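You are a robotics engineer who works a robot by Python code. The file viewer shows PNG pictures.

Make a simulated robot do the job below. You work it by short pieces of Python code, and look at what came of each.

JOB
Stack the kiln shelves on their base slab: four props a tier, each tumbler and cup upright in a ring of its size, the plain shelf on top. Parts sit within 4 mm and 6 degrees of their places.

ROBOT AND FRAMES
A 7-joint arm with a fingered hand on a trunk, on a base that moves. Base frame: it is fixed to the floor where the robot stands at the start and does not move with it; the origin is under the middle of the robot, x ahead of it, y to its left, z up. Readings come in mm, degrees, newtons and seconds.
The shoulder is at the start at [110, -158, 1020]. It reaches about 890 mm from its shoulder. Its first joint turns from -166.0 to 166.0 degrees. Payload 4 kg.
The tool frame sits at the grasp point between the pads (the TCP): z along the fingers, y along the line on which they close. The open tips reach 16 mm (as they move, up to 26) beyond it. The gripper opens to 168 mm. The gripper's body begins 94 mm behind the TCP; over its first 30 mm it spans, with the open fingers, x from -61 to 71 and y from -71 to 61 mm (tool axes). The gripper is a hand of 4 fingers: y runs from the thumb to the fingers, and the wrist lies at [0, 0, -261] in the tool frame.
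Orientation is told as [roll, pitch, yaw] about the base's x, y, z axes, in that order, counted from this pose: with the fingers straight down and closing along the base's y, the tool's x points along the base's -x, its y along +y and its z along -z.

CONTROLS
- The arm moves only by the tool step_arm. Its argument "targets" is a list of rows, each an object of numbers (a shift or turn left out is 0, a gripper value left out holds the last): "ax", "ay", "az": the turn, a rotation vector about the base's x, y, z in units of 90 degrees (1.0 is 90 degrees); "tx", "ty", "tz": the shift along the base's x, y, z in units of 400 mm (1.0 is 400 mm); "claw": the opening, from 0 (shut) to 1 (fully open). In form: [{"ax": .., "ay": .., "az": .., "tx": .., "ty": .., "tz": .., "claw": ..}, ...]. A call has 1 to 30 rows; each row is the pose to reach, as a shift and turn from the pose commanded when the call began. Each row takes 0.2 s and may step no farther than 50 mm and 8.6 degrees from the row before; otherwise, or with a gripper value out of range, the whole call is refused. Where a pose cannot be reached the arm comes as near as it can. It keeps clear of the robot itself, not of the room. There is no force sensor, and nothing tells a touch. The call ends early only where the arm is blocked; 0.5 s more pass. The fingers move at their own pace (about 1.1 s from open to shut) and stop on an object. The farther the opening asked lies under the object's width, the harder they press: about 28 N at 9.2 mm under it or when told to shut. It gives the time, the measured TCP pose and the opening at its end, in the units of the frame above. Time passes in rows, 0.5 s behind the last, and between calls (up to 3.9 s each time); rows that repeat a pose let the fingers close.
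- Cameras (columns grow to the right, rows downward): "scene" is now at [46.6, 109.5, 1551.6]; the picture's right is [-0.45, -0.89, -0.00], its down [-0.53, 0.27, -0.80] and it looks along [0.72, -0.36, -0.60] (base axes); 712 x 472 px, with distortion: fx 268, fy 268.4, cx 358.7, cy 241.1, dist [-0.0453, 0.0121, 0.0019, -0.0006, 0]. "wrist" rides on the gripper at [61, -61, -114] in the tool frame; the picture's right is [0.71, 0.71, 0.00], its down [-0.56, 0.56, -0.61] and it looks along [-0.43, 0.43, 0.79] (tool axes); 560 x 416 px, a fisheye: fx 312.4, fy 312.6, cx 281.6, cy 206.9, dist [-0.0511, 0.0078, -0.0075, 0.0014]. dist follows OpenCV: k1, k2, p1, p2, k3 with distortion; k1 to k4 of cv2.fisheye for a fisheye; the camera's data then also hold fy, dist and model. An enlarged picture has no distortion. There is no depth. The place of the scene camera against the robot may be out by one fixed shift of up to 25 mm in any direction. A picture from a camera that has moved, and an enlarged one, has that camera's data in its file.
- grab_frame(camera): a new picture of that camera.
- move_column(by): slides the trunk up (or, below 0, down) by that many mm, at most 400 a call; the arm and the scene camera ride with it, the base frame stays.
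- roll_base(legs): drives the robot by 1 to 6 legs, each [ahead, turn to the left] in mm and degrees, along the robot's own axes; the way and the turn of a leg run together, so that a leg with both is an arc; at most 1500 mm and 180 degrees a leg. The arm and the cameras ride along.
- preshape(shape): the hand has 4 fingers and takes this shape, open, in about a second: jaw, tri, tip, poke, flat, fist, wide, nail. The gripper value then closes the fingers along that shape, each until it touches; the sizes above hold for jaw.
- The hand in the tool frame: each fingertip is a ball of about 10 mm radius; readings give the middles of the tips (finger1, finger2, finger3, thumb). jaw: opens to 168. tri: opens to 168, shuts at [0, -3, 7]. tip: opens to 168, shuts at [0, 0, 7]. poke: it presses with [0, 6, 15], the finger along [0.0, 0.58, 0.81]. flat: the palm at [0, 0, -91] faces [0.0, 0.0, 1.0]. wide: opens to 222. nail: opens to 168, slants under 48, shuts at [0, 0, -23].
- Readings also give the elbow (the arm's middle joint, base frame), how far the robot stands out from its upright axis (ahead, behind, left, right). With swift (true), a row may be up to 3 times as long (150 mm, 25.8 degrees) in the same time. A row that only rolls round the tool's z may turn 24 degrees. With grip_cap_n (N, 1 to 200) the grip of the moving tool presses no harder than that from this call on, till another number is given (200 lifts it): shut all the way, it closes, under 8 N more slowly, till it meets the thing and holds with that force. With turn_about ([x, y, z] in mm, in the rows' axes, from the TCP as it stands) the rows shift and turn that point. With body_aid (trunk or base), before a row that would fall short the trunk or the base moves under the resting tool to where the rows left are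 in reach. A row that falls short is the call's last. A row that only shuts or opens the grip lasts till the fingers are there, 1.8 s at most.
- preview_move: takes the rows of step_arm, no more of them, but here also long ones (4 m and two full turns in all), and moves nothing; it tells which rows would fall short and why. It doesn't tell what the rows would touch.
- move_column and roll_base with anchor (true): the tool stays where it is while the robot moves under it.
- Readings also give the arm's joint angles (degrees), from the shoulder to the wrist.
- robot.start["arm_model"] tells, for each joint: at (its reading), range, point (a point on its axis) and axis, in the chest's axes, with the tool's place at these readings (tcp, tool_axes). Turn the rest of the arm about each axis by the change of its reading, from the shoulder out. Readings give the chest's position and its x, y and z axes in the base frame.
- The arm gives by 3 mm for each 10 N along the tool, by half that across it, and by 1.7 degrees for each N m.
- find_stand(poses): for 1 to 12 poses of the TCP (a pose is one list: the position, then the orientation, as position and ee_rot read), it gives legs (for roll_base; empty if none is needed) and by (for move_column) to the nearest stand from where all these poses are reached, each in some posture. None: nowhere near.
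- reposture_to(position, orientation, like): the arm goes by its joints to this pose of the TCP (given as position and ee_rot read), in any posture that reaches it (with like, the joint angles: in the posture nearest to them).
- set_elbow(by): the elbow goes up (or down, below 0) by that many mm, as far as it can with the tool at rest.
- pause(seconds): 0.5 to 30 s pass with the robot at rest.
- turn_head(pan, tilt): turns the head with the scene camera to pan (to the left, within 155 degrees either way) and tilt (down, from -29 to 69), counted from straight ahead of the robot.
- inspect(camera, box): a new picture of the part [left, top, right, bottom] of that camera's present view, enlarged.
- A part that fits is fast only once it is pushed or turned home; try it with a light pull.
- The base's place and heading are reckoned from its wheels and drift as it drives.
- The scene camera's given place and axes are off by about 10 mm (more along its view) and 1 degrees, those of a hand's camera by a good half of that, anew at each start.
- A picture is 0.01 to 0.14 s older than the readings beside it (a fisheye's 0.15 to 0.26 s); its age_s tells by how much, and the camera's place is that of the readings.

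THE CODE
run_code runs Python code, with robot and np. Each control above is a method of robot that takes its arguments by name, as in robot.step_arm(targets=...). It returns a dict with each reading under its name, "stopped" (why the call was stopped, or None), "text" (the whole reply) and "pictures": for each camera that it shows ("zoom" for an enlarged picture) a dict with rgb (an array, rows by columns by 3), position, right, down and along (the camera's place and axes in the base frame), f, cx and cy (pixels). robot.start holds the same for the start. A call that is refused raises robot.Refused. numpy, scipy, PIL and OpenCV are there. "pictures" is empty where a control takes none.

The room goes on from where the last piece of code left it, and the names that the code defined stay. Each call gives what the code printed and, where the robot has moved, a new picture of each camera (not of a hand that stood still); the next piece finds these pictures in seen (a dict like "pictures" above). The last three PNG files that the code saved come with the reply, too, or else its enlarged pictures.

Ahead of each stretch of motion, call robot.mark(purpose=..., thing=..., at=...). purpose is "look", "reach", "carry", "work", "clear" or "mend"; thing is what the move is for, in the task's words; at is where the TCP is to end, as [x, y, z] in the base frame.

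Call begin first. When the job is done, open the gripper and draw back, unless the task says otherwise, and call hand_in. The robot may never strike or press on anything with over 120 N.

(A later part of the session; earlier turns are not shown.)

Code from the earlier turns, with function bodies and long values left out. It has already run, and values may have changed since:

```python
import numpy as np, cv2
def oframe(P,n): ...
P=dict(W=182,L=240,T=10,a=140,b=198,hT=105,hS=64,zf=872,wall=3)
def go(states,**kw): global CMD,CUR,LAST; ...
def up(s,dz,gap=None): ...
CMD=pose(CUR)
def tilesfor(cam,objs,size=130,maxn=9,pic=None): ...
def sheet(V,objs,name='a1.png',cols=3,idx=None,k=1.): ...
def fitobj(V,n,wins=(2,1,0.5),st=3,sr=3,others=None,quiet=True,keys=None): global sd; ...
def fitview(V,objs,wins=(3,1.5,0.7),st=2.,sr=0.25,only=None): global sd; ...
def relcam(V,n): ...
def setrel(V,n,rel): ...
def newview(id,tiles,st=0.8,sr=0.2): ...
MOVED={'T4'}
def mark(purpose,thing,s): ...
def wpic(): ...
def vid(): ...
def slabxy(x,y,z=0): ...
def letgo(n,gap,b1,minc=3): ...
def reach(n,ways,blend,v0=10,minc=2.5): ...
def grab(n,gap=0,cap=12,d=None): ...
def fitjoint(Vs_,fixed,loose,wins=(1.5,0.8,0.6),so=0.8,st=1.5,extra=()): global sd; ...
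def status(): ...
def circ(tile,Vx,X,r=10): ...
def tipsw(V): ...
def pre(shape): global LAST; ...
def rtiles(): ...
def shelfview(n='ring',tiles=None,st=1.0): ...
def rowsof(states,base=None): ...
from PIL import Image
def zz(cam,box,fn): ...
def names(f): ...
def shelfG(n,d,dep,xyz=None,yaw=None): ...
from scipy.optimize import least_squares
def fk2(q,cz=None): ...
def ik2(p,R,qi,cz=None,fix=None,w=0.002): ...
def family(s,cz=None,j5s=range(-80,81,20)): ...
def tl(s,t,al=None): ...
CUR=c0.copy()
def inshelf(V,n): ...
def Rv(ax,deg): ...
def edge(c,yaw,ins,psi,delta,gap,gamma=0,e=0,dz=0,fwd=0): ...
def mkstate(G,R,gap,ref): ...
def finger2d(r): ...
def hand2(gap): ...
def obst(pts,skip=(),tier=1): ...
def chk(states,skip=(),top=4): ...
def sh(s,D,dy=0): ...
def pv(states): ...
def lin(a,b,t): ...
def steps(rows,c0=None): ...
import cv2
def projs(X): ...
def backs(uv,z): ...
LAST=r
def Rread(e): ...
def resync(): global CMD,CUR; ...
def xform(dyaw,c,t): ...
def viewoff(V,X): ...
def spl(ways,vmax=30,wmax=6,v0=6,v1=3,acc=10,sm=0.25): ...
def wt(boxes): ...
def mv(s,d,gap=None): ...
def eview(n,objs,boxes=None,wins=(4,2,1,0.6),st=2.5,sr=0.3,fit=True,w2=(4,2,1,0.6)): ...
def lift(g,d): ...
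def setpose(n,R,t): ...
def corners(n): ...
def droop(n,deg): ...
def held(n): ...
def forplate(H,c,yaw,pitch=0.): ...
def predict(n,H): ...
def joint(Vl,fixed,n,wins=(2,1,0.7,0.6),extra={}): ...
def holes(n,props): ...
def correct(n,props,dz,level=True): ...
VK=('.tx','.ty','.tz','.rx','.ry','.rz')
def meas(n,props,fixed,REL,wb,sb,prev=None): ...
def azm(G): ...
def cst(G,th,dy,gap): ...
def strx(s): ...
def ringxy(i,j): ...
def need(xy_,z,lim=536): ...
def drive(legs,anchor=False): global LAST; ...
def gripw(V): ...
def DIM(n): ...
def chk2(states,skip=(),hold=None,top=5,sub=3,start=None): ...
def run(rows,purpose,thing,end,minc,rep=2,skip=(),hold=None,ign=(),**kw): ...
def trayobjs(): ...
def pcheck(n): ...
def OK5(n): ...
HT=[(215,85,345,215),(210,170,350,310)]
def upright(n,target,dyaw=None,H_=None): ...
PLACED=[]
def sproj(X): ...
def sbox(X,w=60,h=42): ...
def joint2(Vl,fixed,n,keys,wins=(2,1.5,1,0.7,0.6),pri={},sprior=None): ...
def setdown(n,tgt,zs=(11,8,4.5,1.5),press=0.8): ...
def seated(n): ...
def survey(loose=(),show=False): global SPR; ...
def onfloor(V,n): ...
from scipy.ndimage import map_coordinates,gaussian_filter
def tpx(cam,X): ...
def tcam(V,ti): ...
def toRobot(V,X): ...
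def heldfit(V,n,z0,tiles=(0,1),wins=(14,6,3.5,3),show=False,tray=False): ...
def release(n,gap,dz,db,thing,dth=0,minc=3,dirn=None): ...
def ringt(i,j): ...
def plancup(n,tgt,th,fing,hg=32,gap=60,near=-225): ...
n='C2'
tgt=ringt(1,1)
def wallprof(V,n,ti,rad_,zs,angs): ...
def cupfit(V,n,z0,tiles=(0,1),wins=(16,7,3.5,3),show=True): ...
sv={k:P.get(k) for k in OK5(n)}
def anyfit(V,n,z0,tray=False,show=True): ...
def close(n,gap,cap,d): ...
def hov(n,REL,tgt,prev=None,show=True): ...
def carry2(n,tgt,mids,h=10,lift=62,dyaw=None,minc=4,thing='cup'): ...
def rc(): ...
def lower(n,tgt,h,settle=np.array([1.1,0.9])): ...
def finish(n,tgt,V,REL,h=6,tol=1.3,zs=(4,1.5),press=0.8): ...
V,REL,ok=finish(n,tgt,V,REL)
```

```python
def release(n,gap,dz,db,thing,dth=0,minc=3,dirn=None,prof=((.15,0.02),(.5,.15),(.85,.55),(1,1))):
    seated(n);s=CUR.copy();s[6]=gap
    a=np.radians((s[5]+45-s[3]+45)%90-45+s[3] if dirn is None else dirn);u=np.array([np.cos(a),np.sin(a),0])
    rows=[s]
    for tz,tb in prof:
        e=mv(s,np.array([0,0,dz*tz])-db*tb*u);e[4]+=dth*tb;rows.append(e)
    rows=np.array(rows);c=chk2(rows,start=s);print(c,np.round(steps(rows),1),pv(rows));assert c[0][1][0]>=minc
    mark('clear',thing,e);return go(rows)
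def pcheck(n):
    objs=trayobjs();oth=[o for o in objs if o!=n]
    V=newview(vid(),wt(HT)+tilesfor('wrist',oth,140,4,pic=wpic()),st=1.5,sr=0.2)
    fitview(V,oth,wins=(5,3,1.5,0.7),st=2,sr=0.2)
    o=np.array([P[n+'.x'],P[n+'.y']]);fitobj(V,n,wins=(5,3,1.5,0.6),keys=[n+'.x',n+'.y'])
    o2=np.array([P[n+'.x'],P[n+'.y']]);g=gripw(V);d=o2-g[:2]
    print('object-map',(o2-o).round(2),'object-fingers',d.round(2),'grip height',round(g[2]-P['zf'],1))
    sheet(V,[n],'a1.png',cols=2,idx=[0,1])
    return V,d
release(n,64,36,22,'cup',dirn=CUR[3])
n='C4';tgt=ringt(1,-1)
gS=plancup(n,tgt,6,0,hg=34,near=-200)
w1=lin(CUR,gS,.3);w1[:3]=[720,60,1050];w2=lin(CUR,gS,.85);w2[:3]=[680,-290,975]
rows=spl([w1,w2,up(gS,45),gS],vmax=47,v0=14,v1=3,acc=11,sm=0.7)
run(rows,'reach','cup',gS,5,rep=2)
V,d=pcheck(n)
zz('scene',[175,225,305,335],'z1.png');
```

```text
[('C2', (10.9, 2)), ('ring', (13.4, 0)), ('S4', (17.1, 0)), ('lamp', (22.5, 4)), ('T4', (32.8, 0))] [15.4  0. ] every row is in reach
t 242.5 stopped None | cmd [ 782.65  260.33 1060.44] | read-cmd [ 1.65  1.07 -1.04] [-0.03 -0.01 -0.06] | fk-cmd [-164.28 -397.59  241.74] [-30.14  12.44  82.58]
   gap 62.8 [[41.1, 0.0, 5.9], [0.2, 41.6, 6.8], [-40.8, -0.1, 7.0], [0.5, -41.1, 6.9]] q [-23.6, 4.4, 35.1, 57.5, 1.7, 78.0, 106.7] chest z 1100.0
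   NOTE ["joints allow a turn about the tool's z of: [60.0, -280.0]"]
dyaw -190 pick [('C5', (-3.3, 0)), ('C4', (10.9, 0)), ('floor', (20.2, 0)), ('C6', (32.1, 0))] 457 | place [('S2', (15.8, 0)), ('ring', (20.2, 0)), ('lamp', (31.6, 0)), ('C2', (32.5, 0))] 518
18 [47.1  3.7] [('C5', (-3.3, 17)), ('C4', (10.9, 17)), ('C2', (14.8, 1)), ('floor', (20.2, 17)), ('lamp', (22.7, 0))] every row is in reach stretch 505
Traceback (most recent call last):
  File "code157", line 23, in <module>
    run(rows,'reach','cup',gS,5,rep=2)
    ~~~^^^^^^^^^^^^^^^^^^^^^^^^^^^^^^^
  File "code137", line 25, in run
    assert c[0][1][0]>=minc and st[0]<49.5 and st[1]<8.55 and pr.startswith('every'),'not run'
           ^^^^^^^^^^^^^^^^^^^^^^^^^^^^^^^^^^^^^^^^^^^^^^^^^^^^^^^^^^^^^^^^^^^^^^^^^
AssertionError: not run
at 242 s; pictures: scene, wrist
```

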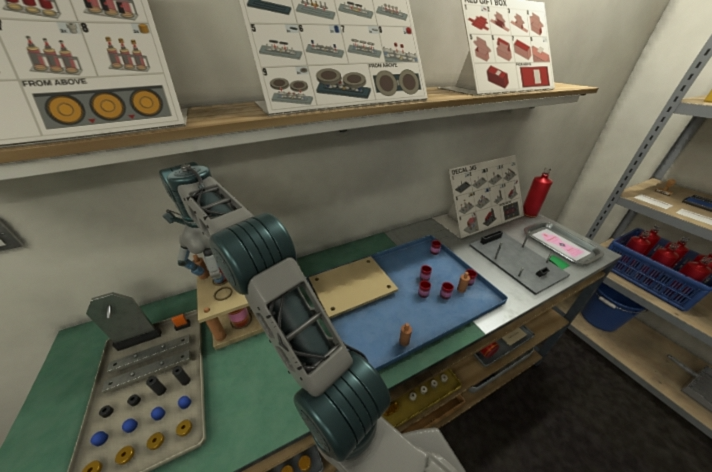

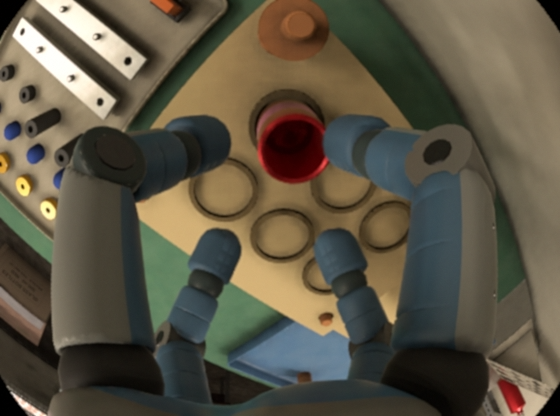

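```python
for m in ('C5','C6','C3','C4'):
    for fing in (0,-12,12):
        print(m,fing,end=' ');plancup(m,tgt,6,fing,hg=34,near=-200)
print('C1 far middle');
for fing in (45,35,55): plancup('C1',ringt(1,0),23,fing,hg=30,near=-215)
```

```text
C5 0 dyaw -190 pick [('C6', (-1.1, 0)), ('C4', (2.7, 0)), ('C5', (10.9, 0)), ('floor', (20.2, 0))] 380 | place [('S2', (15.8, 0)), ('ring', (20.2, 0)), ('lamp', (31.6, 0)), ('C2', (32.5, 0))] 518
C5 -12 dyaw -202 pick [('C4', (8.3, 0)), ('C6', (8.5, 0)), ('C5', (10.9, 0)), ('floor', (20.4, 0))] 380 | place [('S2', (9.1, 0)), ('ring', (20.4, 0)), ('lamp', (31.6, 0)), ('T3', (33.4, 0))] 518
C5 12 dyaw -178 pick [('C6', (-6.8, 0)), ('C4', (1.8, 0)), ('C5', (10.9, 0)), ('floor', (20.1, 0))] 380 | place [('S2', (6.1, 0)), ('ring', (20.1, 0)), ('T3', (27.6, 0)), ('lamp', (31.6, 0))] 518
C6 0 dyaw -190 pick [('C5', (2.6, 0)), ('C6', (10.9, 0)), ('S3', (16.3, 0)), ('floor', (20.2, 0))] 393 | place [('S2', (15.8, 0)), ('ring', (20.2, 0)), ('lamp', (31.6, 0)), ('C2', (32.5, 0))] 518
C6 -12 dyaw -202 pick [('S3', (4.9, 0)), ('C6', (10.9, 0)), ('C5', (13.0, 0)), ('floor', (20.4, 0))] 393 | place [('S2', (9.1, 0)), ('ring', (20.4, 0)), ('lamp', (31.6, 0)), ('T3', (33.4, 0))] 518
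C6 12 dyaw -178 pick [('C5', (-5.6, 0)), ('C6', (10.9, 0)), ('S3', (19.2, 0)), ('floor', (20.1, 0))] 393 | place [('S2', (6.1, 0)), ('ring', (20.1, 0)), ('T3', (27.6, 0)), ('lamp', (31.6, 0))] 518
C3 0 dyaw -190 pick [('S3', (-16.1, 0)), ('C3', (10.9, 0)), ('floor', (20.2, 0)), ('C6', (37.2, 0))] 485 | place [('S2', (15.8, 0)), ('ring', (20.2, 0)), ('lamp', (31.6, 0)), ('C2', (32.5, 0))] 518
C3 -12 dyaw -202 pick [('S3', (-22.9, 0)), ('C3', (10.9, 0)), ('floor', (20.4, 0)), ('C6', (30.9, 0))] 485 | place [('S2', (9.1, 0)), ('ring', (20.4, 0)), ('lamp', (31.6, 0)), ('T3', (33.4, 0))] 518
C3 12 dyaw -178 pick [('S3', (-6.0, 0)), ('C3', (10.9, 0)), ('floor', (20.1, 0)), ('C6', (46.6, 0))] 485 | place [('S2', (6.1, 0)), ('ring', (20.1, 0)), ('T3', (27.6, 0)), ('lamp', (31.6, 0))] 518
C4 0 dyaw -190 pick [('C5', (-3.3, 0)), ('C4', (10.9, 0)), ('floor', (20.2, 0)), ('C6', (32.1, 0))] 457 | place [('S2', (15.8, 0)), ('ring', (20.2, 0)), ('lamp', (31.6, 0)), ('C2', (32.5, 0))] 518
C4 -12 dyaw -202 pick [('C5', (3.3, 0)), ('C4', (10.9, 0)), ('floor', (20.4, 0)), ('C6', (22.7, 0))] 457 | place [('S2', (9.1, 0)), ('ring', (20.4, 0)), ('lamp', (31.6, 0)), ('T3', (33.4, 0))] 518
C4 12 dyaw -178 pick [('C5', (-4.2, 0)), ('C4', (10.9, 0)), ('floor', (20.1, 0)), ('C6', (40.4, 0))] 457 | place [('S2', (6.1, 0)), ('ring', (20.1, 0)), ('T3', (27.6, 0)), ('lamp', (31.6, 0))] 518
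C1 far middle
dyaw -240 pick [('floor', (6.8, 0)), ('C1', (8.8, 0)), ('C4', (76.7, 0)), ('C3', (83.8, 0))] 534 | place [('ring', (6.8, 0)), ('C2', (9.7, 0)), ('S2', (34.9, 0)), ('U3', (36.2, 0))] 449
dyaw -250 pick [('floor', (5.6, 0)), ('C1', (8.3, 0)), ('C4', (67.4, 0)), ('C3', (89.2, 0))] 534 | place [('C2', (3.5, 0)), ('ring', (5.6, 0)), ('S2', (29.9, 0)), ('U3', (36.6, 0))] 449
dyaw -230 pick [('floor', (8.4, 0)), ('C1', (9.3, 0)), ('C4', (72.8, 0)), ('C3', (81.1, 0))] 534 | place [('C2', (1.8, 0)), ('ring', (8.4, 0)), ('U3', (37.2, 0)), ('S4', (39.1, 0))] 449
at 242 s; pictures: none, as the robot has not moved
```

```python
def plancup(n,tgt,th,fing,hg=32,gap=60,near=-225,da=0):
    dy=(P['ring.yaw']+fing-azm(tgt));dy=near+((dy-near+45)%90-45)
    g=cst([P[n+'.x'],P[n+'.y'],P['zf']+hg],th,dy,gap);g[3]+=da;g[5]+=da;pl=cst(tgt+[0,0,hg],th,dy,gap)
    print('dyaw',round(dy),'pick',chk2([g],start=up(g,50),top=4),round(strx(up(g,55))),'| place',chk2([pl],start=up(pl,30),top=4),round(strx(up(pl,16))))
    return g
gS=plancup(n,tgt,6,0,hg=34,near=-200,da=-25)
w1=lin(CUR,gS,.3);w1[:3]=[720,60,1050];w2=lin(CUR,gS,.85);w2[:3]=[680,-290,975]
rows=spl([w1,w2,up(gS,45),gS],vmax=47,v0=12,v1=3,acc=11,sm=0.7)
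run(rows,'reach','cup',gS,5,rep=2)
V,d=pcheck(n)
zz('scene',[175,225,305,335],'z1.png');
```

```text
dyaw -190 pick [('C4', (10.9, 0)), ('C5', (15.0, 0)), ('C6', (17.2, 0)), ('floor', (20.2, 0))] 459 | place [('S2', (15.8, 0)), ('ring', (20.2, 0)), ('lamp', (31.6, 0)), ('C2', (32.5, 0))] 518
19 [44.9  5.3] [('C4', (10.9, 18)), ('C2', (14.6, 1)), ('C5', (15.0, 18)), ('C6', (17.2, 18)), ('floor', (20.2, 18))] every row is in reach stretch 506
t 246.9 stopped None | cmd [ 671.37 -373.98  896.44] | read-cmd [ 1.23  0.58 -1.64] [ 0.    0.03 -0.  ] | fk-cmd [-306.83 -111.18  262.95] [-2.52 10.86 88.38]
   gap 60.4 [[40.3, -0.4, 6.6], [0.1, 39.6, 7.0], [-40.2, -0.2, 6.5], [-0.1, -40.5, 7.1]] q [15.6, 29.2, 41.4, 80.1, 3.5, 52.9, 116.1] chest z 1100.0
   NOTE ["joints allow a turn about the tool's z of: [60.0, -300.0]"]
n 122 median|r| 0.26 >1.5px 0.02
   vw104.tx -1.38±0.38, vw104.ty 0.11±0.19, vw104.tz -2.08±0.42, vw104.rx 0.05±0.04, vw104.ry 0.00±0.15, vw104.rz 0.14±0.05
n 94 median|r| 0.65 >1.5px 0.19
   C4.x 671.71±0.06, C4.y -374.58±0.05
object-map [-0.02  0.04] object-fingers [-0.92 -0.28] grip height 32.0
at 247 s; pictures: scene, wrist, a1.png, z1.png
```

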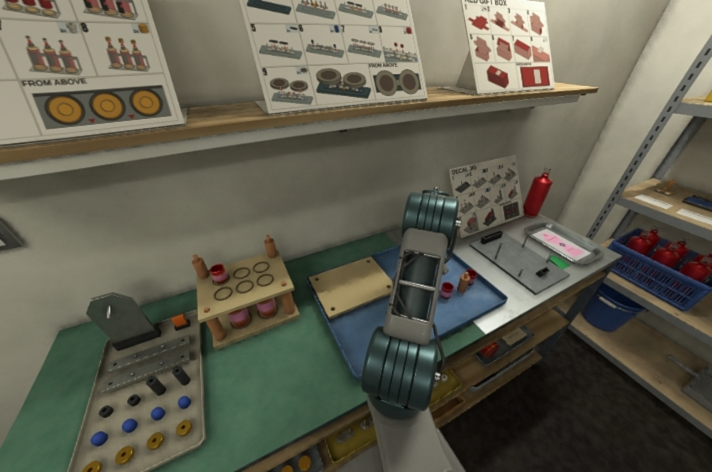

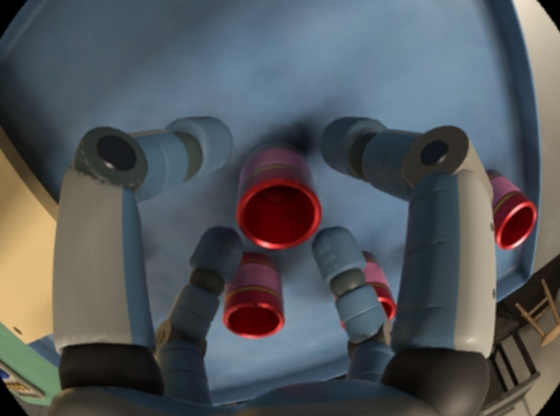

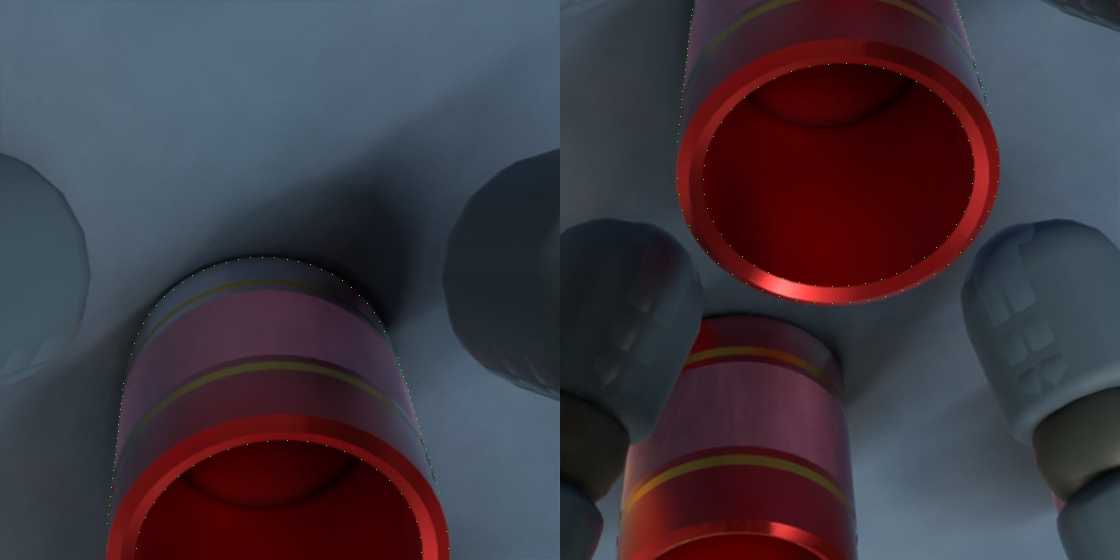

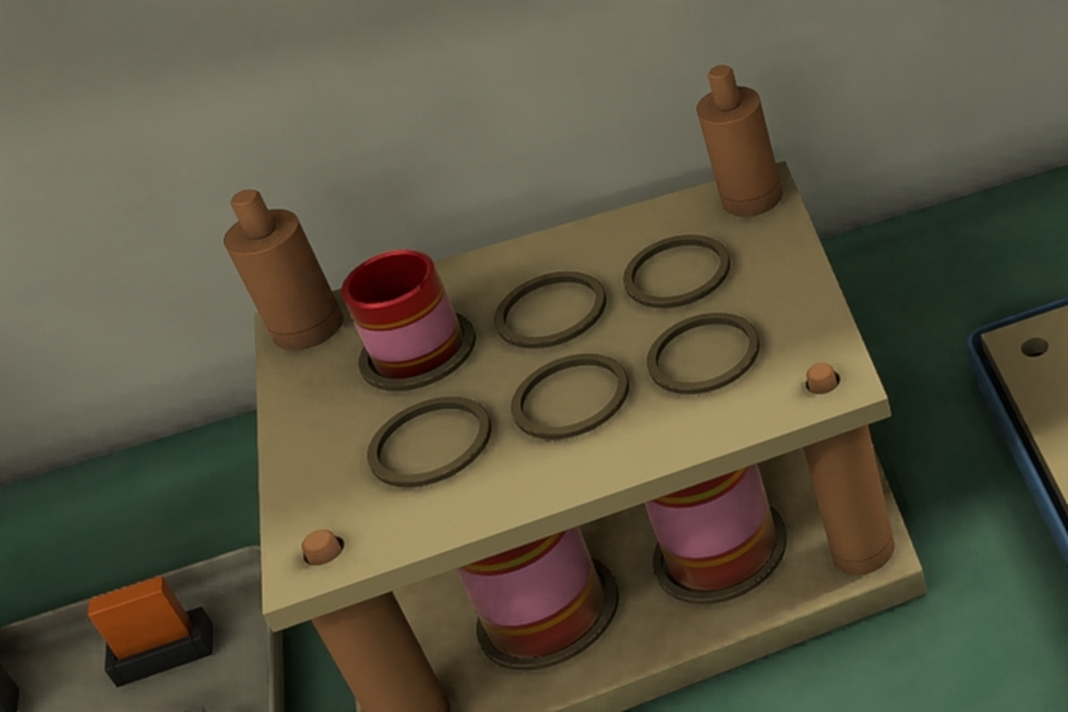

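```python
Vs=survey(['S2','C2'])
V,REL=close(n,31,12,d)
carry2(n,tgt,[(.4,[700,-190,1000]),(.75,[735,50,1042]),(.95,lambda hv:hv[:3]+[-36,-14,9])],minc=3)
V,REL=hov(n,REL,tgt)
V,REL,ok=finish(n,tgt,V,REL);print(ok)
```

```text
n 1201 median|r| 0.41 >1.5px 0.05
   vs105.tx -1.31±0.39, vs105.ty -0.43±0.68, vs105.tz 0.72±0.44, vs105.rx -0.03±0.03, vs105.ry 0.03±0.04, vs105.rz 0.01±0.04
n 54 median|r| 0.08 >1.5px 0.0
   S2.x 854.37±0.36, S2.y 111.07±0.10
    S2 moved [ 0.67 -0.18]
n 86 median|r| 0.5 >1.5px 0.09
   C2.x 805.50±0.18, C2.y 268.87±0.10
    C2 moved [1.18 0.29]
t 248.3 stopped None | cmd [ 671.37 -373.98  896.44] | read-cmd [ 1.23  0.58 -1.84] [ 0.    0.03 -0.  ] | fk-cmd [-306.78 -111.2   262.95] [-2.52 10.86 88.37]
   gap 35.0 [[25.5, -0.6, 5.4], [0.5, 26.5, 6.2], [-25.6, 0.2, 5.4], [-0.6, -24.6, 6.7]] q [15.6, 29.2, 41.4, 80.1, 3.5, 52.9, 116.1] chest z 1100.0
   NOTE ["joints allow a turn about the tool's z of: [60.0, -300.0]"]
n 158 median|r| 0.4 >1.5px 0.05
   vw106.tx -1.20±0.28, vw106.ty 0.11±0.17, vw106.tz -2.12±0.27, vw106.rx 0.02±0.03, vw106.ry 0.02±0.11, vw106.rz 0.14±0.04
cupfit [ 672.14 -374.39   -0.39   -0.99    2.04    1.13] z 855.7 n [49, 126, 29, 54] res [0.72, 0.2, 1.56, 0.93]
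grip point - object [ 0.7  0.1 31.6] ok True
19 [45.4  5.9] [('~ring', (10.0, 18)), ('S2', (16.3, 18)), ('C5', (19.4, 0)), ('~T2', (23.5, 14)), ('floor', (25.1, 0))] every row is in reach stretch 519
t 252.9 stopped None | cmd [ 810.89  153.51 1038.62] | read-cmd [ 0.91  1.89 -1.02] [-0.22 -0.09 -0.16] | fk-cmd [-218.41 -364.65  251.82] [-19.31  16.14  83.53]
   gap 34.8 [[25.5, -0.6, 5.4], [0.5, 26.5, 6.2], [-25.6, 0.2, 5.4], [-0.6, -24.6, 6.7]] q [-14.8, 4.5, 38.8, 55.2, 5.2, 80.6, 94.6] chest z 1100.0
   NOTE ["joints allow a turn about the tool's z of: [120.0, -270.0]"]
n 309 median|r| 0.58 >1.5px 0.19
   vw107.tx -1.86±0.22, vw107.ty 0.14±0.20, vw107.tz -0.80±0.20, vw107.rx 0.19±0.06, vw107.ry 0.12±0.08, vw107.rz 0.00±0.04
cupfit [810.81 153.55  -0.64  -0.07   2.32   1.25] z 998.5 n [54, 127, 30, 56] res [0.45, 0.14, 1.15, 0.23]
offset from target [-0.22  0.01 10.64] tilt -0.6 -0.1 ok True
change [ 0.15  0.21 -0.    7.04  0.04 -0.03]
t 253.9 stopped None | cmd [ 811.04  153.64 1033.98] | read-cmd [ 0.56  1.16 -0.78] [-0.17  0.08 -0.09] | fk-cmd [-218.95 -374.05  253.31] [-21.01  17.22  83.24]
   gap 34.9 [[25.5, -0.6, 5.4], [0.5, 26.5, 6.2], [-25.6, 0.2, 5.4], [-0.6, -24.6, 6.7]] q [-14.3, 4.9, 38.9, 56.1, 0.4, 79.9, 98.4] chest z 1100.0
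   NOTE ["joints allow a turn about the tool's z of: [70.0, -270.0]"]
n 340 median|r| 0.54 >1.5px 0.19
   vw108.tx -2.18±0.18, vw108.ty -0.39±0.18, vw108.tz 1.36±0.17, vw108.rx -0.00±0.05, vw108.ry 0.07±0.07, vw108.rz 0.00±0.04
cupfit [810.98 153.33  -0.08   0.15   2.4    1.3 ] z 994.1 n [54, 127, 30, 58] res [0.47, 0.14, 1.24, 0.19]
offset from target [-0.05 -0.2   6.22] tilt -0.1 0.1 ok True
change [-0.04  0.13  0.    0.53  0.16 -0.  ]
t 254.7 stopped None | cmd [ 810.98  153.76 1026.96] | read-cmd [1.52 0.54 1.04] [-0.26  0.23 -0.09] | fk-cmd [-215.   -373.97  255.02] [-20.82  16.71  83.56]
   gap 35.0 [[25.5, -0.6, 5.4], [0.5, 26.5, 6.2], [-25.6, 0.2, 5.4], [-0.6, -24.6, 6.7]] q [-14.3, 5.0, 39.0, 57.2, 0.3, 78.7, 98.5] chest z 1100.0
   NOTE ["joints allow a turn about the tool's z of: [70.0, -270.0]"]
n 317 median|r| 0.57 >1.5px 0.19
   vw109.tx -0.84±0.17, vw109.ty -0.50±0.17, vw109.tz 1.46±0.17, vw109.rx 0.13±0.05, vw109.ry 0.07±0.07, vw109.rz 0.04±0.04
cupfit [811.58 153.57  -0.07   0.12   2.37   1.32] z 988.9 n [54, 127, 30, 58] res [0.5, 0.15, 1.25, 0.23]
offset from target [0.54 0.04 1.08] tilt -0.1 0.1 ok True
True
at 255 s; pictures: scene, wrist, a1.png
```

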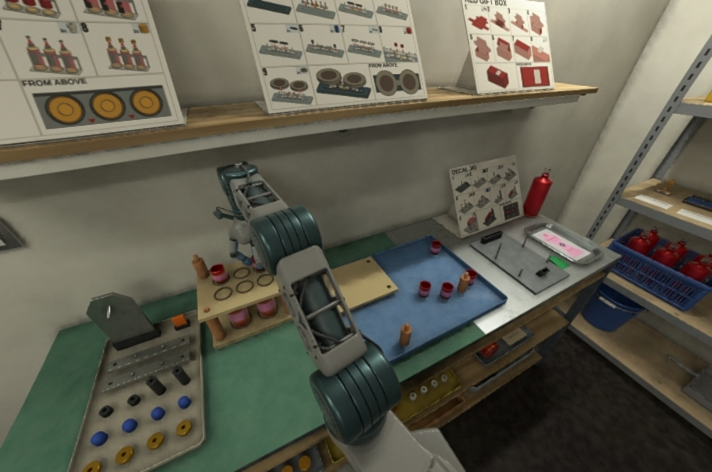

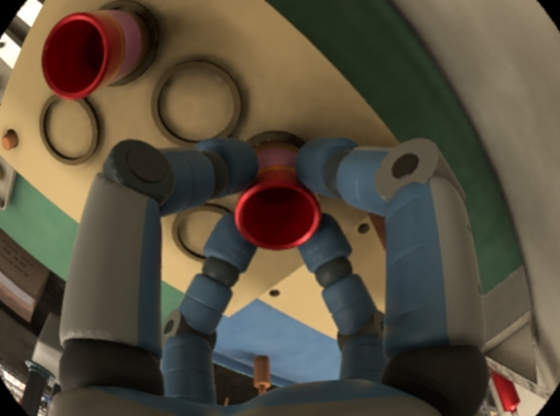

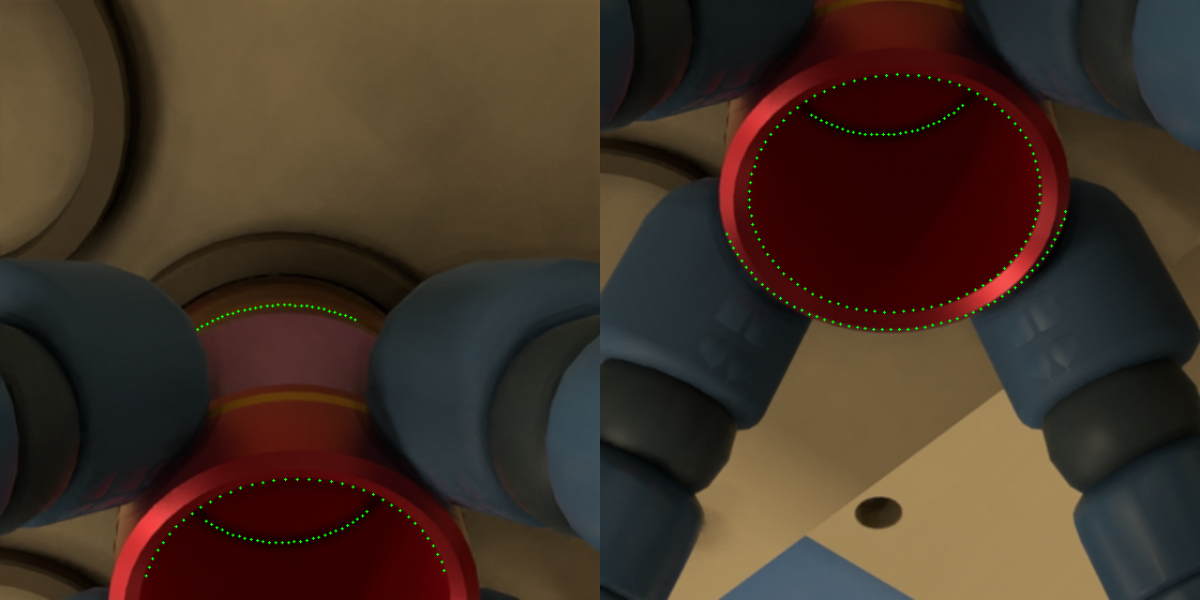

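```python
import inspect as _i
r=release(n,64,36,22,'cup',dirn=CUR[3])
print(CUR.round(1),PLACED)
gS=plancup('C1',ringt(1,0),23,45,hg=31,near=-215)
print(gS.round(1))
```

```text
[('C4', (11.1, 3)), ('S2', (15.7, 0)), ('lamp', (17.2, 4)), ('ring', (18.5, 0)), ('C2', (30.3, 0))] [15.4  0. ] every row is in reach
t 257.0 stopped None | cmd [ 789.57  148.72 1062.96] | read-cmd [ 0.73 -0.92 -0.56] [-0.14 -0.06 -0.08] | fk-cmd [-228.84 -356.98  237.31] [-21.82  17.82  82.65]
   gap 64.5 [[40.7, -0.3, 7.3], [0.1, 41.4, 7.0], [-41.1, 0.1, 5.5], [0.5, -41.0, 6.6]] q [-14.5, 5.5, 32.1, 61.6, 0.2, 80.9, 98.3] chest z 1100.0
   NOTE ["joints allow a turn about the tool's z of: [70.0, -270.0]"]
[ 790.2  148.9 1056.    13.2    5.4 -176.8   64.     7. ] ['S4', 'S2', 'C2', 'C4']
dyaw -240 pick [('floor', (7.8, 0)), ('C1', (8.8, 0)), ('C3', (83.9, 0)), ('S3', (104.4, 0))] 534 | place [('C4', (7.3, 0)), ('ring', (7.8, 0)), ('C2', (9.2, 0)), ('S2', (35.7, 0))] 450
[ 778.4 -498.8  886.5  -39.    23.  -278.6   60.     7. ]
at 257 s; pictures: scene, wrist
```

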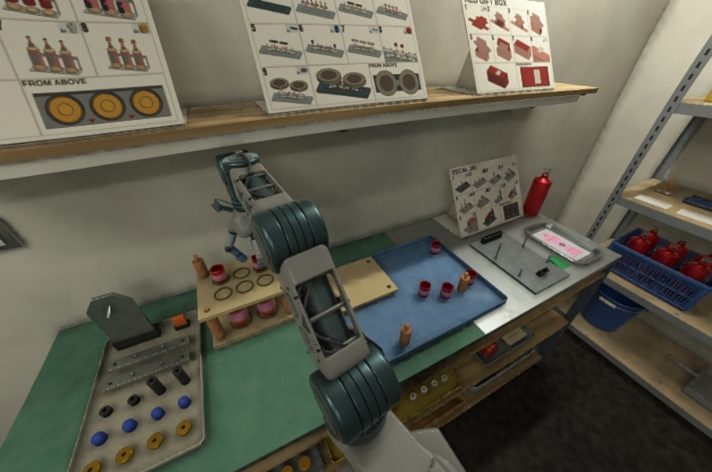

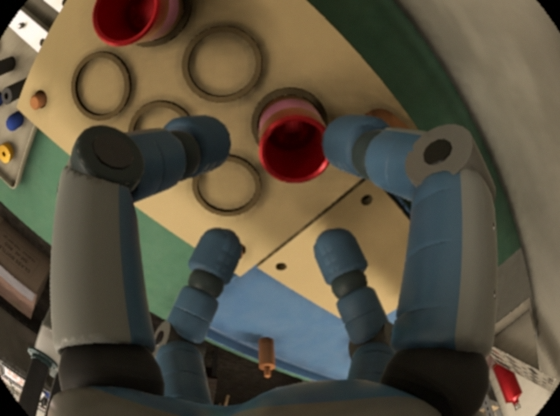

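```python
n='C1';tgt=ringt(1,0)
w1=lin(CUR,gS,.25);w1[:3]=[755,20,1055]
w2=lin(CUR,gS,.75);w2[:3]=[760,-390,1005]
rows=spl([w1,w2,up(gS,45),gS],vmax=47,v0=14,v1=3,acc=11,sm=0.7)
print(len(rows),steps(rows),chk2(rows,top=6),pv(rows),max(strx(s) for s in rows))
print(rows.round(0))
```

```text
22 (np.float64(45.496389589167606), np.float64(5.765497597880727)) [('S2', (6.4, 1)), ('floor', (7.8, 21)), ('C1', (8.8, 21)), ('C4', (14.8, 1)), ('lamp', (17.3, 0)), ('T2', (48.7, 2))] every row is in reach 529.3572061847816
[[ 787.  137. 1056.    9.    6. -179.   64.    7.]
 [ 782.  119. 1056.    3.    6. -183.   64.    7.]
 [ 775.   94. 1056.   -4.    7. -188.   64.    7.]
 [ 767.   65. 1055.  -10.    7. -193.   63.    7.]
 [ 759.   36. 1055.  -15.    8. -199.   63.    7.]
 [ 755.   -1. 1052.  -19.    9. -205.   63.    7.]
 [ 756.  -46. 1047.  -23.   10. -210.   63.    7.]
 [ 756.  -91. 1041.  -25.   11. -216.   62.    7.]
 [ 757. -136. 1036.  -28.   12. -222.   62.    7.]
 [ 757. -181. 1030.  -30.   13. -227.   62.    7.]
 [ 758. -227. 1025.  -31.   14. -233.   62.    7.]
 [ 759. -272. 1019.  -33.   15. -238.   62.    7.]
 [ 759. -317. 1014.  -34.   16. -244.   61.    7.]
 [ 760. -362. 1008.  -35.   17. -250.   61.    7.]
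 [ 762. -399.  998.  -36.   19. -255.   61.    7.]
 [ 766. -424.  982.  -37.   20. -261.   61.    7.]
 [ 770. -448.  966.  -38.   21. -267.   60.    7.]
 [ 774. -473.  949.  -38.   22. -272.   60.    7.]
 [ 777. -491.  933.  -39.   23. -277.   60.    7.]
 [ 778. -498.  912.  -39.   23. -278.   60.    7.]
 [ 778. -499.  895.  -39.   23. -279.   60.    7.]
 [ 778. -499.  886.  -39.   23. -279.   60.    7.]]
at 257 s; pictures: scene, wrist
```

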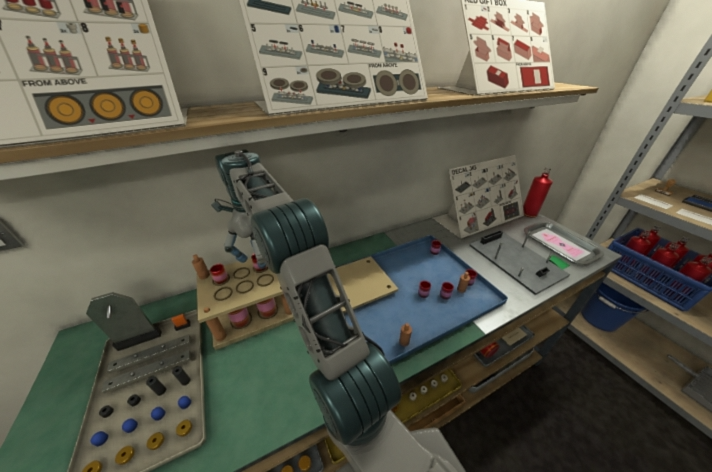

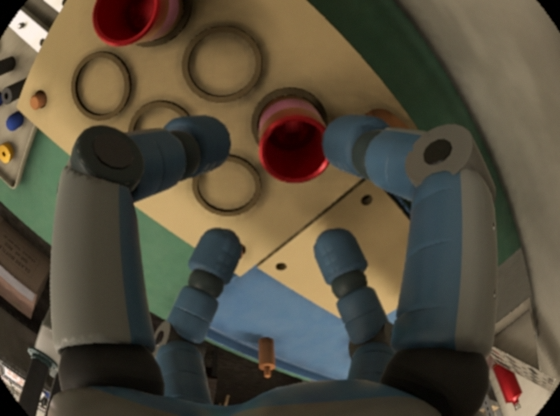

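```python
w1=lin(CUR,gS,.2);w1[:3]=[735,70,1068]
w2=lin(CUR,gS,.75);w2[:3]=[750,-390,1005]
rows=spl([w1,w2,up(gS,45),gS],vmax=47,v0=14,v1=3,acc=11,sm=0.7)
run(rows,'reach','cup',gS,7,rep=2)
V,d=pcheck(n)
```

```text
22 [46.   5.8] [('floor', (7.8, 21)), ('C1', (8.8, 21)), ('lamp', (13.9, 2)), ('S2', (16.4, 1)), ('C4', (17.2, 0))] every row is in reach stretch 529
t 262.1 stopped None | cmd [ 776.27 -497.04  892.93] | read-cmd [ 2.93  0.94 -1.43] [-0.16  0.24 -0.01] | fk-cmd [-414.9  -140.25  293.29] [-22.75  38.72  82.61]
   gap 60.4 [[39.9, 0.4, 6.8], [0.0, 41.0, 6.1], [-39.7, -0.2, 6.6], [0.6, -40.0, 6.8]] q [27.5, 18.6, 63.0, 45.2, -2.5, 48.8, 147.3] chest z 1100.0
   NOTE ["joints allow a turn about the tool's z of: [20.0, -320.0]"]
Traceback (most recent call last):
  File "code164", line 5, in <module>
    V,d=pcheck(n)
        ~~~~~~^^^
  File "code157", line 12, in pcheck
    fitview(V,oth,wins=(5,3,1.5,0.7),st=2,sr=0.2)
    ~~~~~~~^^^^^^^^^^^^^^^^^^^^^^^^^^^^^^^^^^^^^^
ValueError: need at least one array to concatenate
at 262 s; pictures: scene, wrist, 1081_zoom.png, 1083_zoom.png, 1084_zoom.png
```

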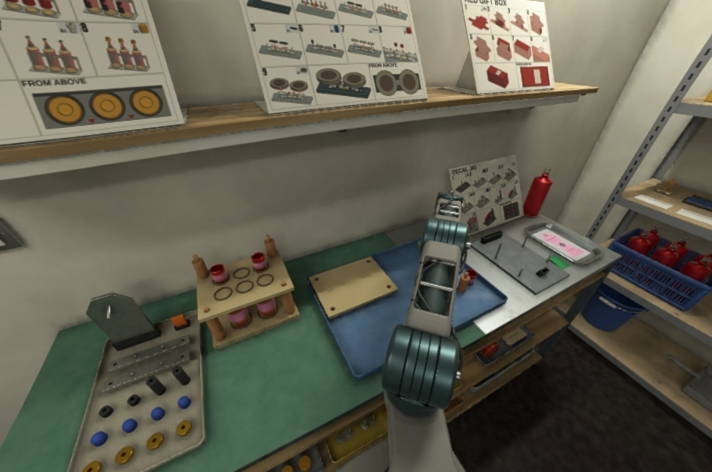

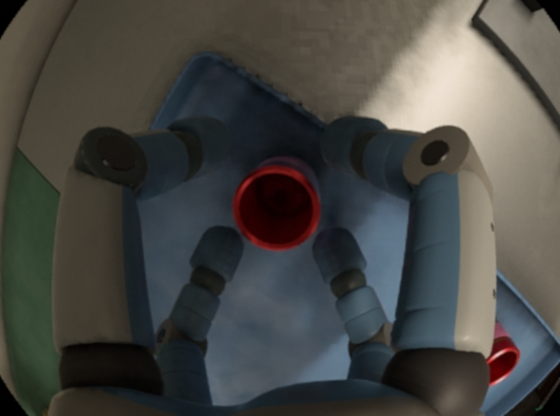

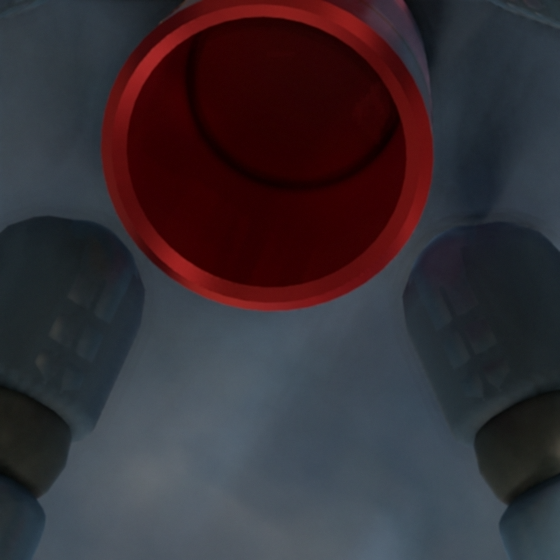

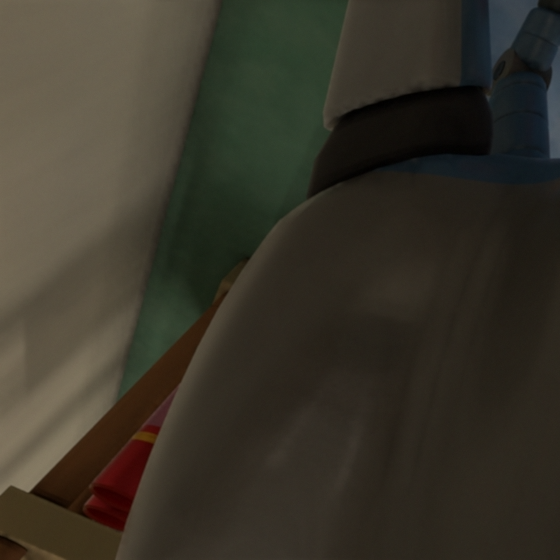

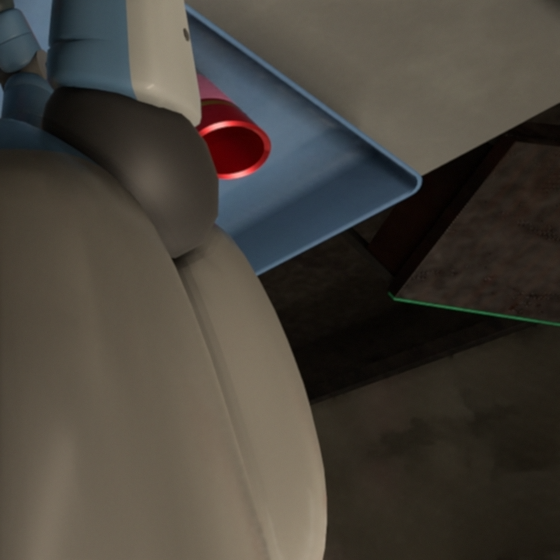

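```python
V=newview(vid(),wt(HT),st=1.5,sr=0.2)
o=np.array([P[n+'.x'],P[n+'.y']]);fitobj(V,n,wins=(5,3,1.5,0.6),keys=[n+'.x',n+'.y'])
o2=np.array([P[n+'.x'],P[n+'.y']]);g=gripw(V);d=o2-g[:2]
print('object-map',(o2-o).round(2),'object-fingers',d.round(2),'grip height',round(g[2]-P['zf'],1))
sheet(V,[n],'a1.png',cols=2,idx=[0,1])
```

```text
n 94 median|r| 1.36 >1.5px 0.47
   C1.x 779.38±0.05, C1.y -498.92±0.06
object-map [ 0.99 -0.16] object-fingers [-1.72 -0.77] grip height 30.3
at 262 s; pictures: a1.png
```

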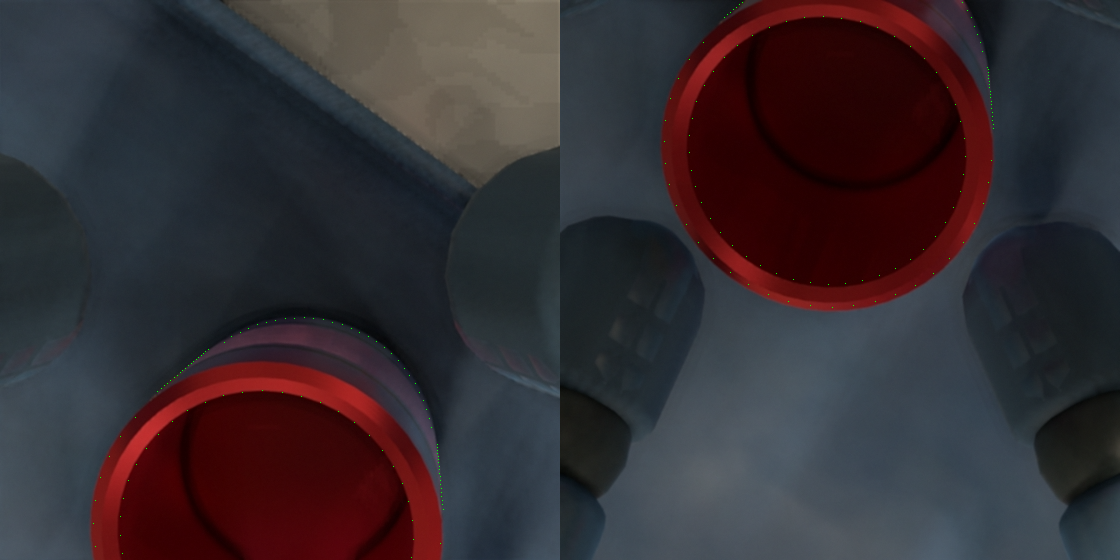

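```python
def close(n,gap,cap,d):
    s=CUR.copy();rows=[]
    if np.linalg.norm(d)>1.2: s[:2]+=0.8*d;rows.append(s.copy())
    s[6]=gap;rows.append(s)
    go(rows,grip_cap_n=cap)
    MOVED.add(n);P.setdefault(n+'.z',P['zf']);P.setdefault(n+'.rx',0.);P.setdefault(n+'.ry',0.)
    objs=trayobjs()
    V=newview(vid(),wt(HT)+(tilesfor('wrist',objs,140,4,pic=wpic()) if objs else []),st=1.5,sr=0.2)
    try: fitview(V,objs,wins=(5,3,1.5,0.7),st=1.5,sr=0.2)
    except ValueError: print('no other part in view')
    ok=anyfit(V,n,P['zf']+0.2,True);tl_=np.radians(np.hypot(P[n+'.rx'],P[n+'.ry']))
    if tl_>0.02: ok=anyfit(V,n,P['zf']+DIM(n)[0]*tl_,True)
    print('grip point - object',(gripw(V)-oframe(P,n)[1]).round(1),'ok',ok)
    return V,relcam(V,n)
def pcheck(n):
    objs=trayobjs();oth=[o for o in objs if o!=n]
    V=newview(vid(),wt(HT)+(tilesfor('wrist',oth,140,4,pic=wpic()) if oth else []),st=1.5,sr=0.2)
    try: fitview(V,oth,wins=(5,3,1.5,0.7),st=2,sr=0.2)
    except ValueError: print('no other part in view')
    o=np.array([P[n+'.x'],P[n+'.y']]);fitobj(V,n,wins=(5,3,1.5,0.6),keys=[n+'.x',n+'.y'])
    o2=np.array([P[n+'.x'],P[n+'.y']]);g=gripw(V);d=o2-g[:2]
    print('object-map',(o2-o).round(2),'object-fingers',d.round(2),'grip height',round(g[2]-P['zf'],1))
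    sheet(V,[n],'a1.png',cols=2,idx=[0,1])
    return V,d
V,REL=close(n,31,12,d)
```

```text
t 263.6 stopped None | cmd [ 774.89 -497.65  892.93] | read-cmd [ 1.91  2.05 -1.63] [-0.16  0.24 -0.01] | fk-cmd [-415.02 -139.14  292.75] [-22.63  38.65  82.66]
   gap 35.6 [[26.3, 0.1, 5.8], [0.1, 27.7, 5.2], [-26.6, 0.6, 7.1], [0.6, -26.2, 6.8]] q [27.5, 18.8, 62.8, 45.6, -2.6, 48.7, 147.2] chest z 1100.0
   NOTE ["joints allow a turn about the tool's z of: [20.0, -320.0]"]
n 1 median|r| 0.73 >1.5px 0.0
   vw112.tx -0.10±1.45, vw112.ty -0.01±1.50, vw112.tz -0.04±1.49, vw112.rx -0.01±0.20, vw112.ry 0.01±0.20, vw112.rz 0.01±0.20
cupfit [ 786.55 -499.23   -2.34  -11.53   -0.67   -1.06] z 855.7 n [23, 76, 0, 8] res [0.68, 0.57, None, 2.34]
cupfit [ 778.17 -499.39   -1.52   -1.35   -1.73   -1.31] z 859.4 n [51, 132, 0, 47] res [0.46, 0.12, None, 0.29]
grip point - object [ 0.8  0.9 26.6] ok True
at 264 s; pictures: scene, wrist, a1.png
```

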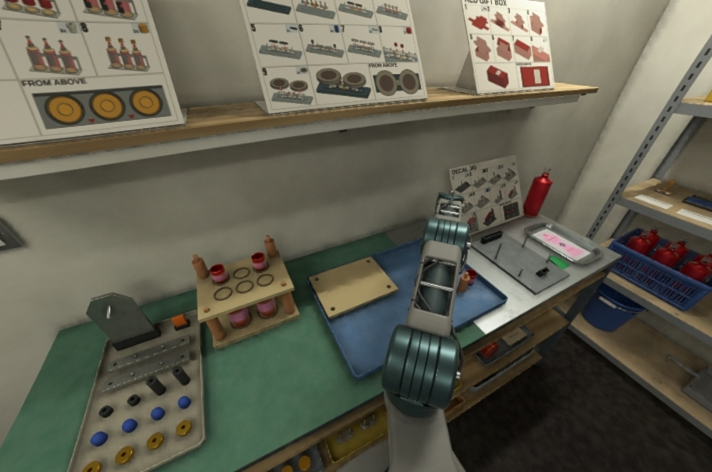

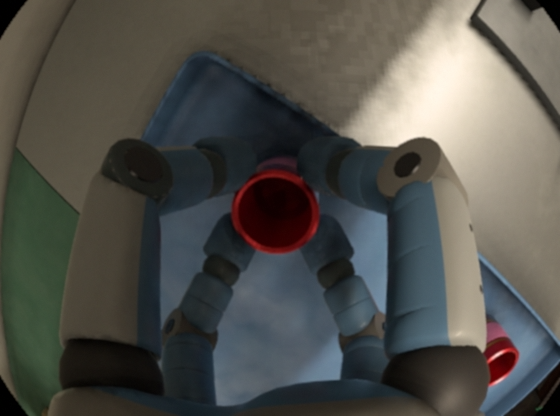

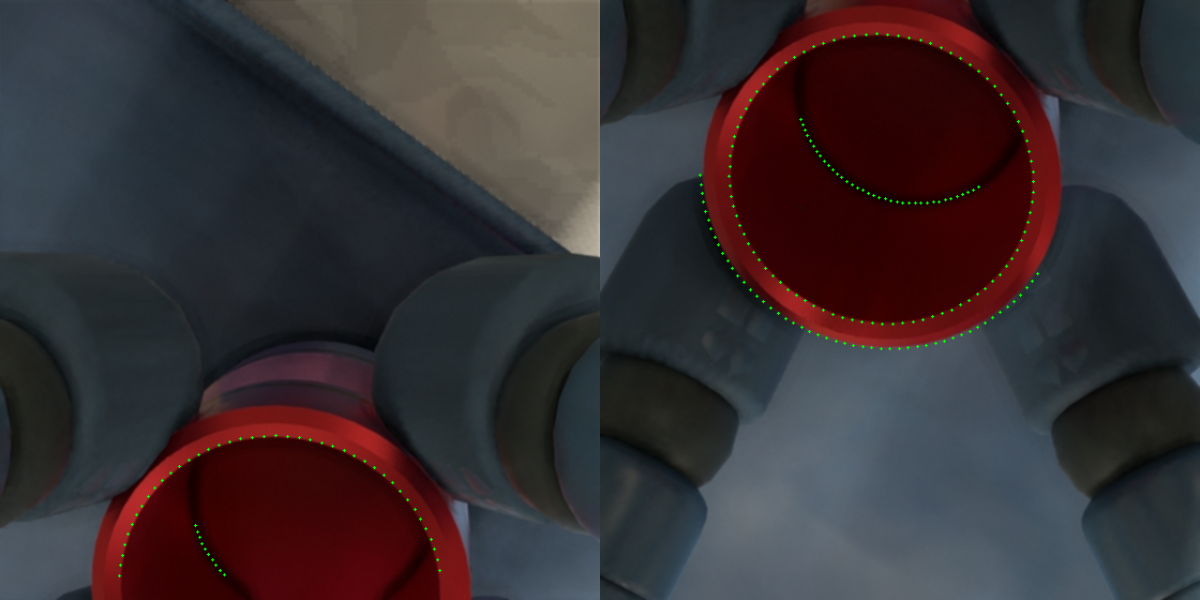

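```python
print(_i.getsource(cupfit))
for z0 in (857,858,859,860,861):
    setrel(V,n,REL);cupfit(V,n,z0,show=False)
```

```text
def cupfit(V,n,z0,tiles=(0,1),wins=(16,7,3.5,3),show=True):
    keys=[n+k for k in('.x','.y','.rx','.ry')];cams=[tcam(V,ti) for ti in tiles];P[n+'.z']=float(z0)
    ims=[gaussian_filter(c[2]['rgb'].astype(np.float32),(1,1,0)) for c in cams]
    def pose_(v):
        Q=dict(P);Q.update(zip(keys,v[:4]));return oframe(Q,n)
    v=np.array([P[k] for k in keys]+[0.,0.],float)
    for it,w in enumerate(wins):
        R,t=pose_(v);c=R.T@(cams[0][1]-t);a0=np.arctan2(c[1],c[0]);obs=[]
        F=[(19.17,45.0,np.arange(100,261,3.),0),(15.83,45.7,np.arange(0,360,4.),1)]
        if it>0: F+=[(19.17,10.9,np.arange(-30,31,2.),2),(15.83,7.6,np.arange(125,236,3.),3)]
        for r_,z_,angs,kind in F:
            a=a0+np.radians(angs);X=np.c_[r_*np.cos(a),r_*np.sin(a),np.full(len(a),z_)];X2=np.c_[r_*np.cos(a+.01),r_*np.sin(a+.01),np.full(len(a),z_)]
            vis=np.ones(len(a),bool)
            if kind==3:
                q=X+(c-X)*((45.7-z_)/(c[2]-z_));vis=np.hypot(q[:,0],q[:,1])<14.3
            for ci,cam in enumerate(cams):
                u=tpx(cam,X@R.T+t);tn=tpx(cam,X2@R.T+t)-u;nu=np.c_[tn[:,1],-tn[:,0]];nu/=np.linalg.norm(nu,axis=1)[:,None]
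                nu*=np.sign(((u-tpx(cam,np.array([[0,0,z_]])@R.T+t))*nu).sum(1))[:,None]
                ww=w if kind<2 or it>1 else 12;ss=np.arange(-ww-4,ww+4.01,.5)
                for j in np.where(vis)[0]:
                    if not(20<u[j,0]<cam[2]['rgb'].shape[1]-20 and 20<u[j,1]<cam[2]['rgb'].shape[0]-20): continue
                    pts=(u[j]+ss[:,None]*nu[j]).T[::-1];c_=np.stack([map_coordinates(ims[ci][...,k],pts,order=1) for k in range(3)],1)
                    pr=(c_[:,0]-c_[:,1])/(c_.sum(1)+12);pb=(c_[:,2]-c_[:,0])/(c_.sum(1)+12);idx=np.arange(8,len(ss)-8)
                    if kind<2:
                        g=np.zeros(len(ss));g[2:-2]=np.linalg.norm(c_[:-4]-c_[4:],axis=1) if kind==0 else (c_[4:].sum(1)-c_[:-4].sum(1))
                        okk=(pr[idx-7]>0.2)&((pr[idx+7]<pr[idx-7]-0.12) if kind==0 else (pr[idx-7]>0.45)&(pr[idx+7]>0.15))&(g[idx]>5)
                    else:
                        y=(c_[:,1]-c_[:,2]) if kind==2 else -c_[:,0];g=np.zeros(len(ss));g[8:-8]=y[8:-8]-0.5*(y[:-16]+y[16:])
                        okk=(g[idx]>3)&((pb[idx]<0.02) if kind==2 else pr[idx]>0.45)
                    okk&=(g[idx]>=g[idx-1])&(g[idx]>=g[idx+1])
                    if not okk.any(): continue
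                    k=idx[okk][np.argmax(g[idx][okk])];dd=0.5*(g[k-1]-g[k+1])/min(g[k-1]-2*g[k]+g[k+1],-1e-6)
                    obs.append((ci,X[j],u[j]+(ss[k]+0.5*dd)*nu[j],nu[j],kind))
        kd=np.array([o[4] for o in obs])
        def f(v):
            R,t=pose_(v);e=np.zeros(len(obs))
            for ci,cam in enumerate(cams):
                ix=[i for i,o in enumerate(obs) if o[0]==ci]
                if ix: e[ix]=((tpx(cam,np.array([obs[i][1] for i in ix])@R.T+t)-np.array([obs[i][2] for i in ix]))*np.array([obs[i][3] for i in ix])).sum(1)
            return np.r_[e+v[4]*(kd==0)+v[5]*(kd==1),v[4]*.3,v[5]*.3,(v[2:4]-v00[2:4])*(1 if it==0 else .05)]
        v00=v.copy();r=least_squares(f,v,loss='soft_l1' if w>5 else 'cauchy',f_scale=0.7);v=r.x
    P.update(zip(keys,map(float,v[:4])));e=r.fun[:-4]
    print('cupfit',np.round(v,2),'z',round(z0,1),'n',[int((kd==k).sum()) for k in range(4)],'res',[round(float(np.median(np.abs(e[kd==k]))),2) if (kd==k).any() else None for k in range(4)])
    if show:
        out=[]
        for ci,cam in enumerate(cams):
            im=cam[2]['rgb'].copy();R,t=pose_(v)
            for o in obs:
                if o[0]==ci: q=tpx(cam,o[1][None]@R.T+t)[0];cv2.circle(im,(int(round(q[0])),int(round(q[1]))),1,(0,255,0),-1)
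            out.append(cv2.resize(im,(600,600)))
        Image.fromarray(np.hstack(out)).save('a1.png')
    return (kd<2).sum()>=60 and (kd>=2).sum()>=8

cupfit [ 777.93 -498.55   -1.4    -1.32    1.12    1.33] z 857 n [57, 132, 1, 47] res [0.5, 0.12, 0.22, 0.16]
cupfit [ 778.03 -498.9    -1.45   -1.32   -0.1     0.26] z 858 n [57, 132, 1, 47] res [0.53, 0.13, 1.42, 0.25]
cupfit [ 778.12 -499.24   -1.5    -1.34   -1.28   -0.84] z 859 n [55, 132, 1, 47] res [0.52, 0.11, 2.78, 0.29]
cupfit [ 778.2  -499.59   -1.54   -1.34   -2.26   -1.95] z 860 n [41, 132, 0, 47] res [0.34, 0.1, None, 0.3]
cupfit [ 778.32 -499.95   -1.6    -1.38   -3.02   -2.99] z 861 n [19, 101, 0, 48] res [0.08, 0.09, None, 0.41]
at 264 s; pictures: none, as the robot has not moved
```

```python
setrel(V,n,REL);cupfit(V,n,857.4,show=False);REL=relcam(V,n)
hv=upright(n,tgt+[0,0,10],None);print(hv.round(1),CUR.round(1),tgt)
H_=held(n)
mids=[(.25,[745,-370,1010]),(.8,[725,110,1060]),(.95,lambda hv:hv[:3]+[-28,-8,32])]
ws=[up(CUR,50)]
for t,p in mids:
    w=lin(CUR,hv,t);w[:3]=p(hv) if callable(p) else p;ws.append(w)
rows=spl(ws+[hv],vmax=46,v0=6,v1=3,acc=10,sm=0.7)
print(len(rows),steps(rows),chk2(rows,hold=(n,H_),top=8),pv(rows),max(strx(s) for s in rows))
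```

```text
cupfit [ 777.97 -498.69   -1.42   -1.32    0.64    0.9 ] z 857.4 n [57, 132, 1, 47] res [0.51, 0.12, 0.39, 0.18]
[ 808.8  210.4 1026.9   18.5   21.1 -221.8   31.     7. ] [ 777.  -499.4  886.5  -39.    23.  -278.6   31.     7. ] [807.79 211.44 987.85]
22 (np.float64(45.79592788770289), np.float64(4.313640664359892)) [('~floor', (4.9, 0)), ('C4', (9.0, 20)), ('~ring', (10.0, 21)), ('~C4', (13.9, 18)), ('C2', (14.0, 21)), ('floor', (15.8, 0)), ('~C2', (19.2, 21)), ('ring', (20.9, 21))] every row is in reach 528.980604147045
at 264 s; pictures: scene, wrist
```

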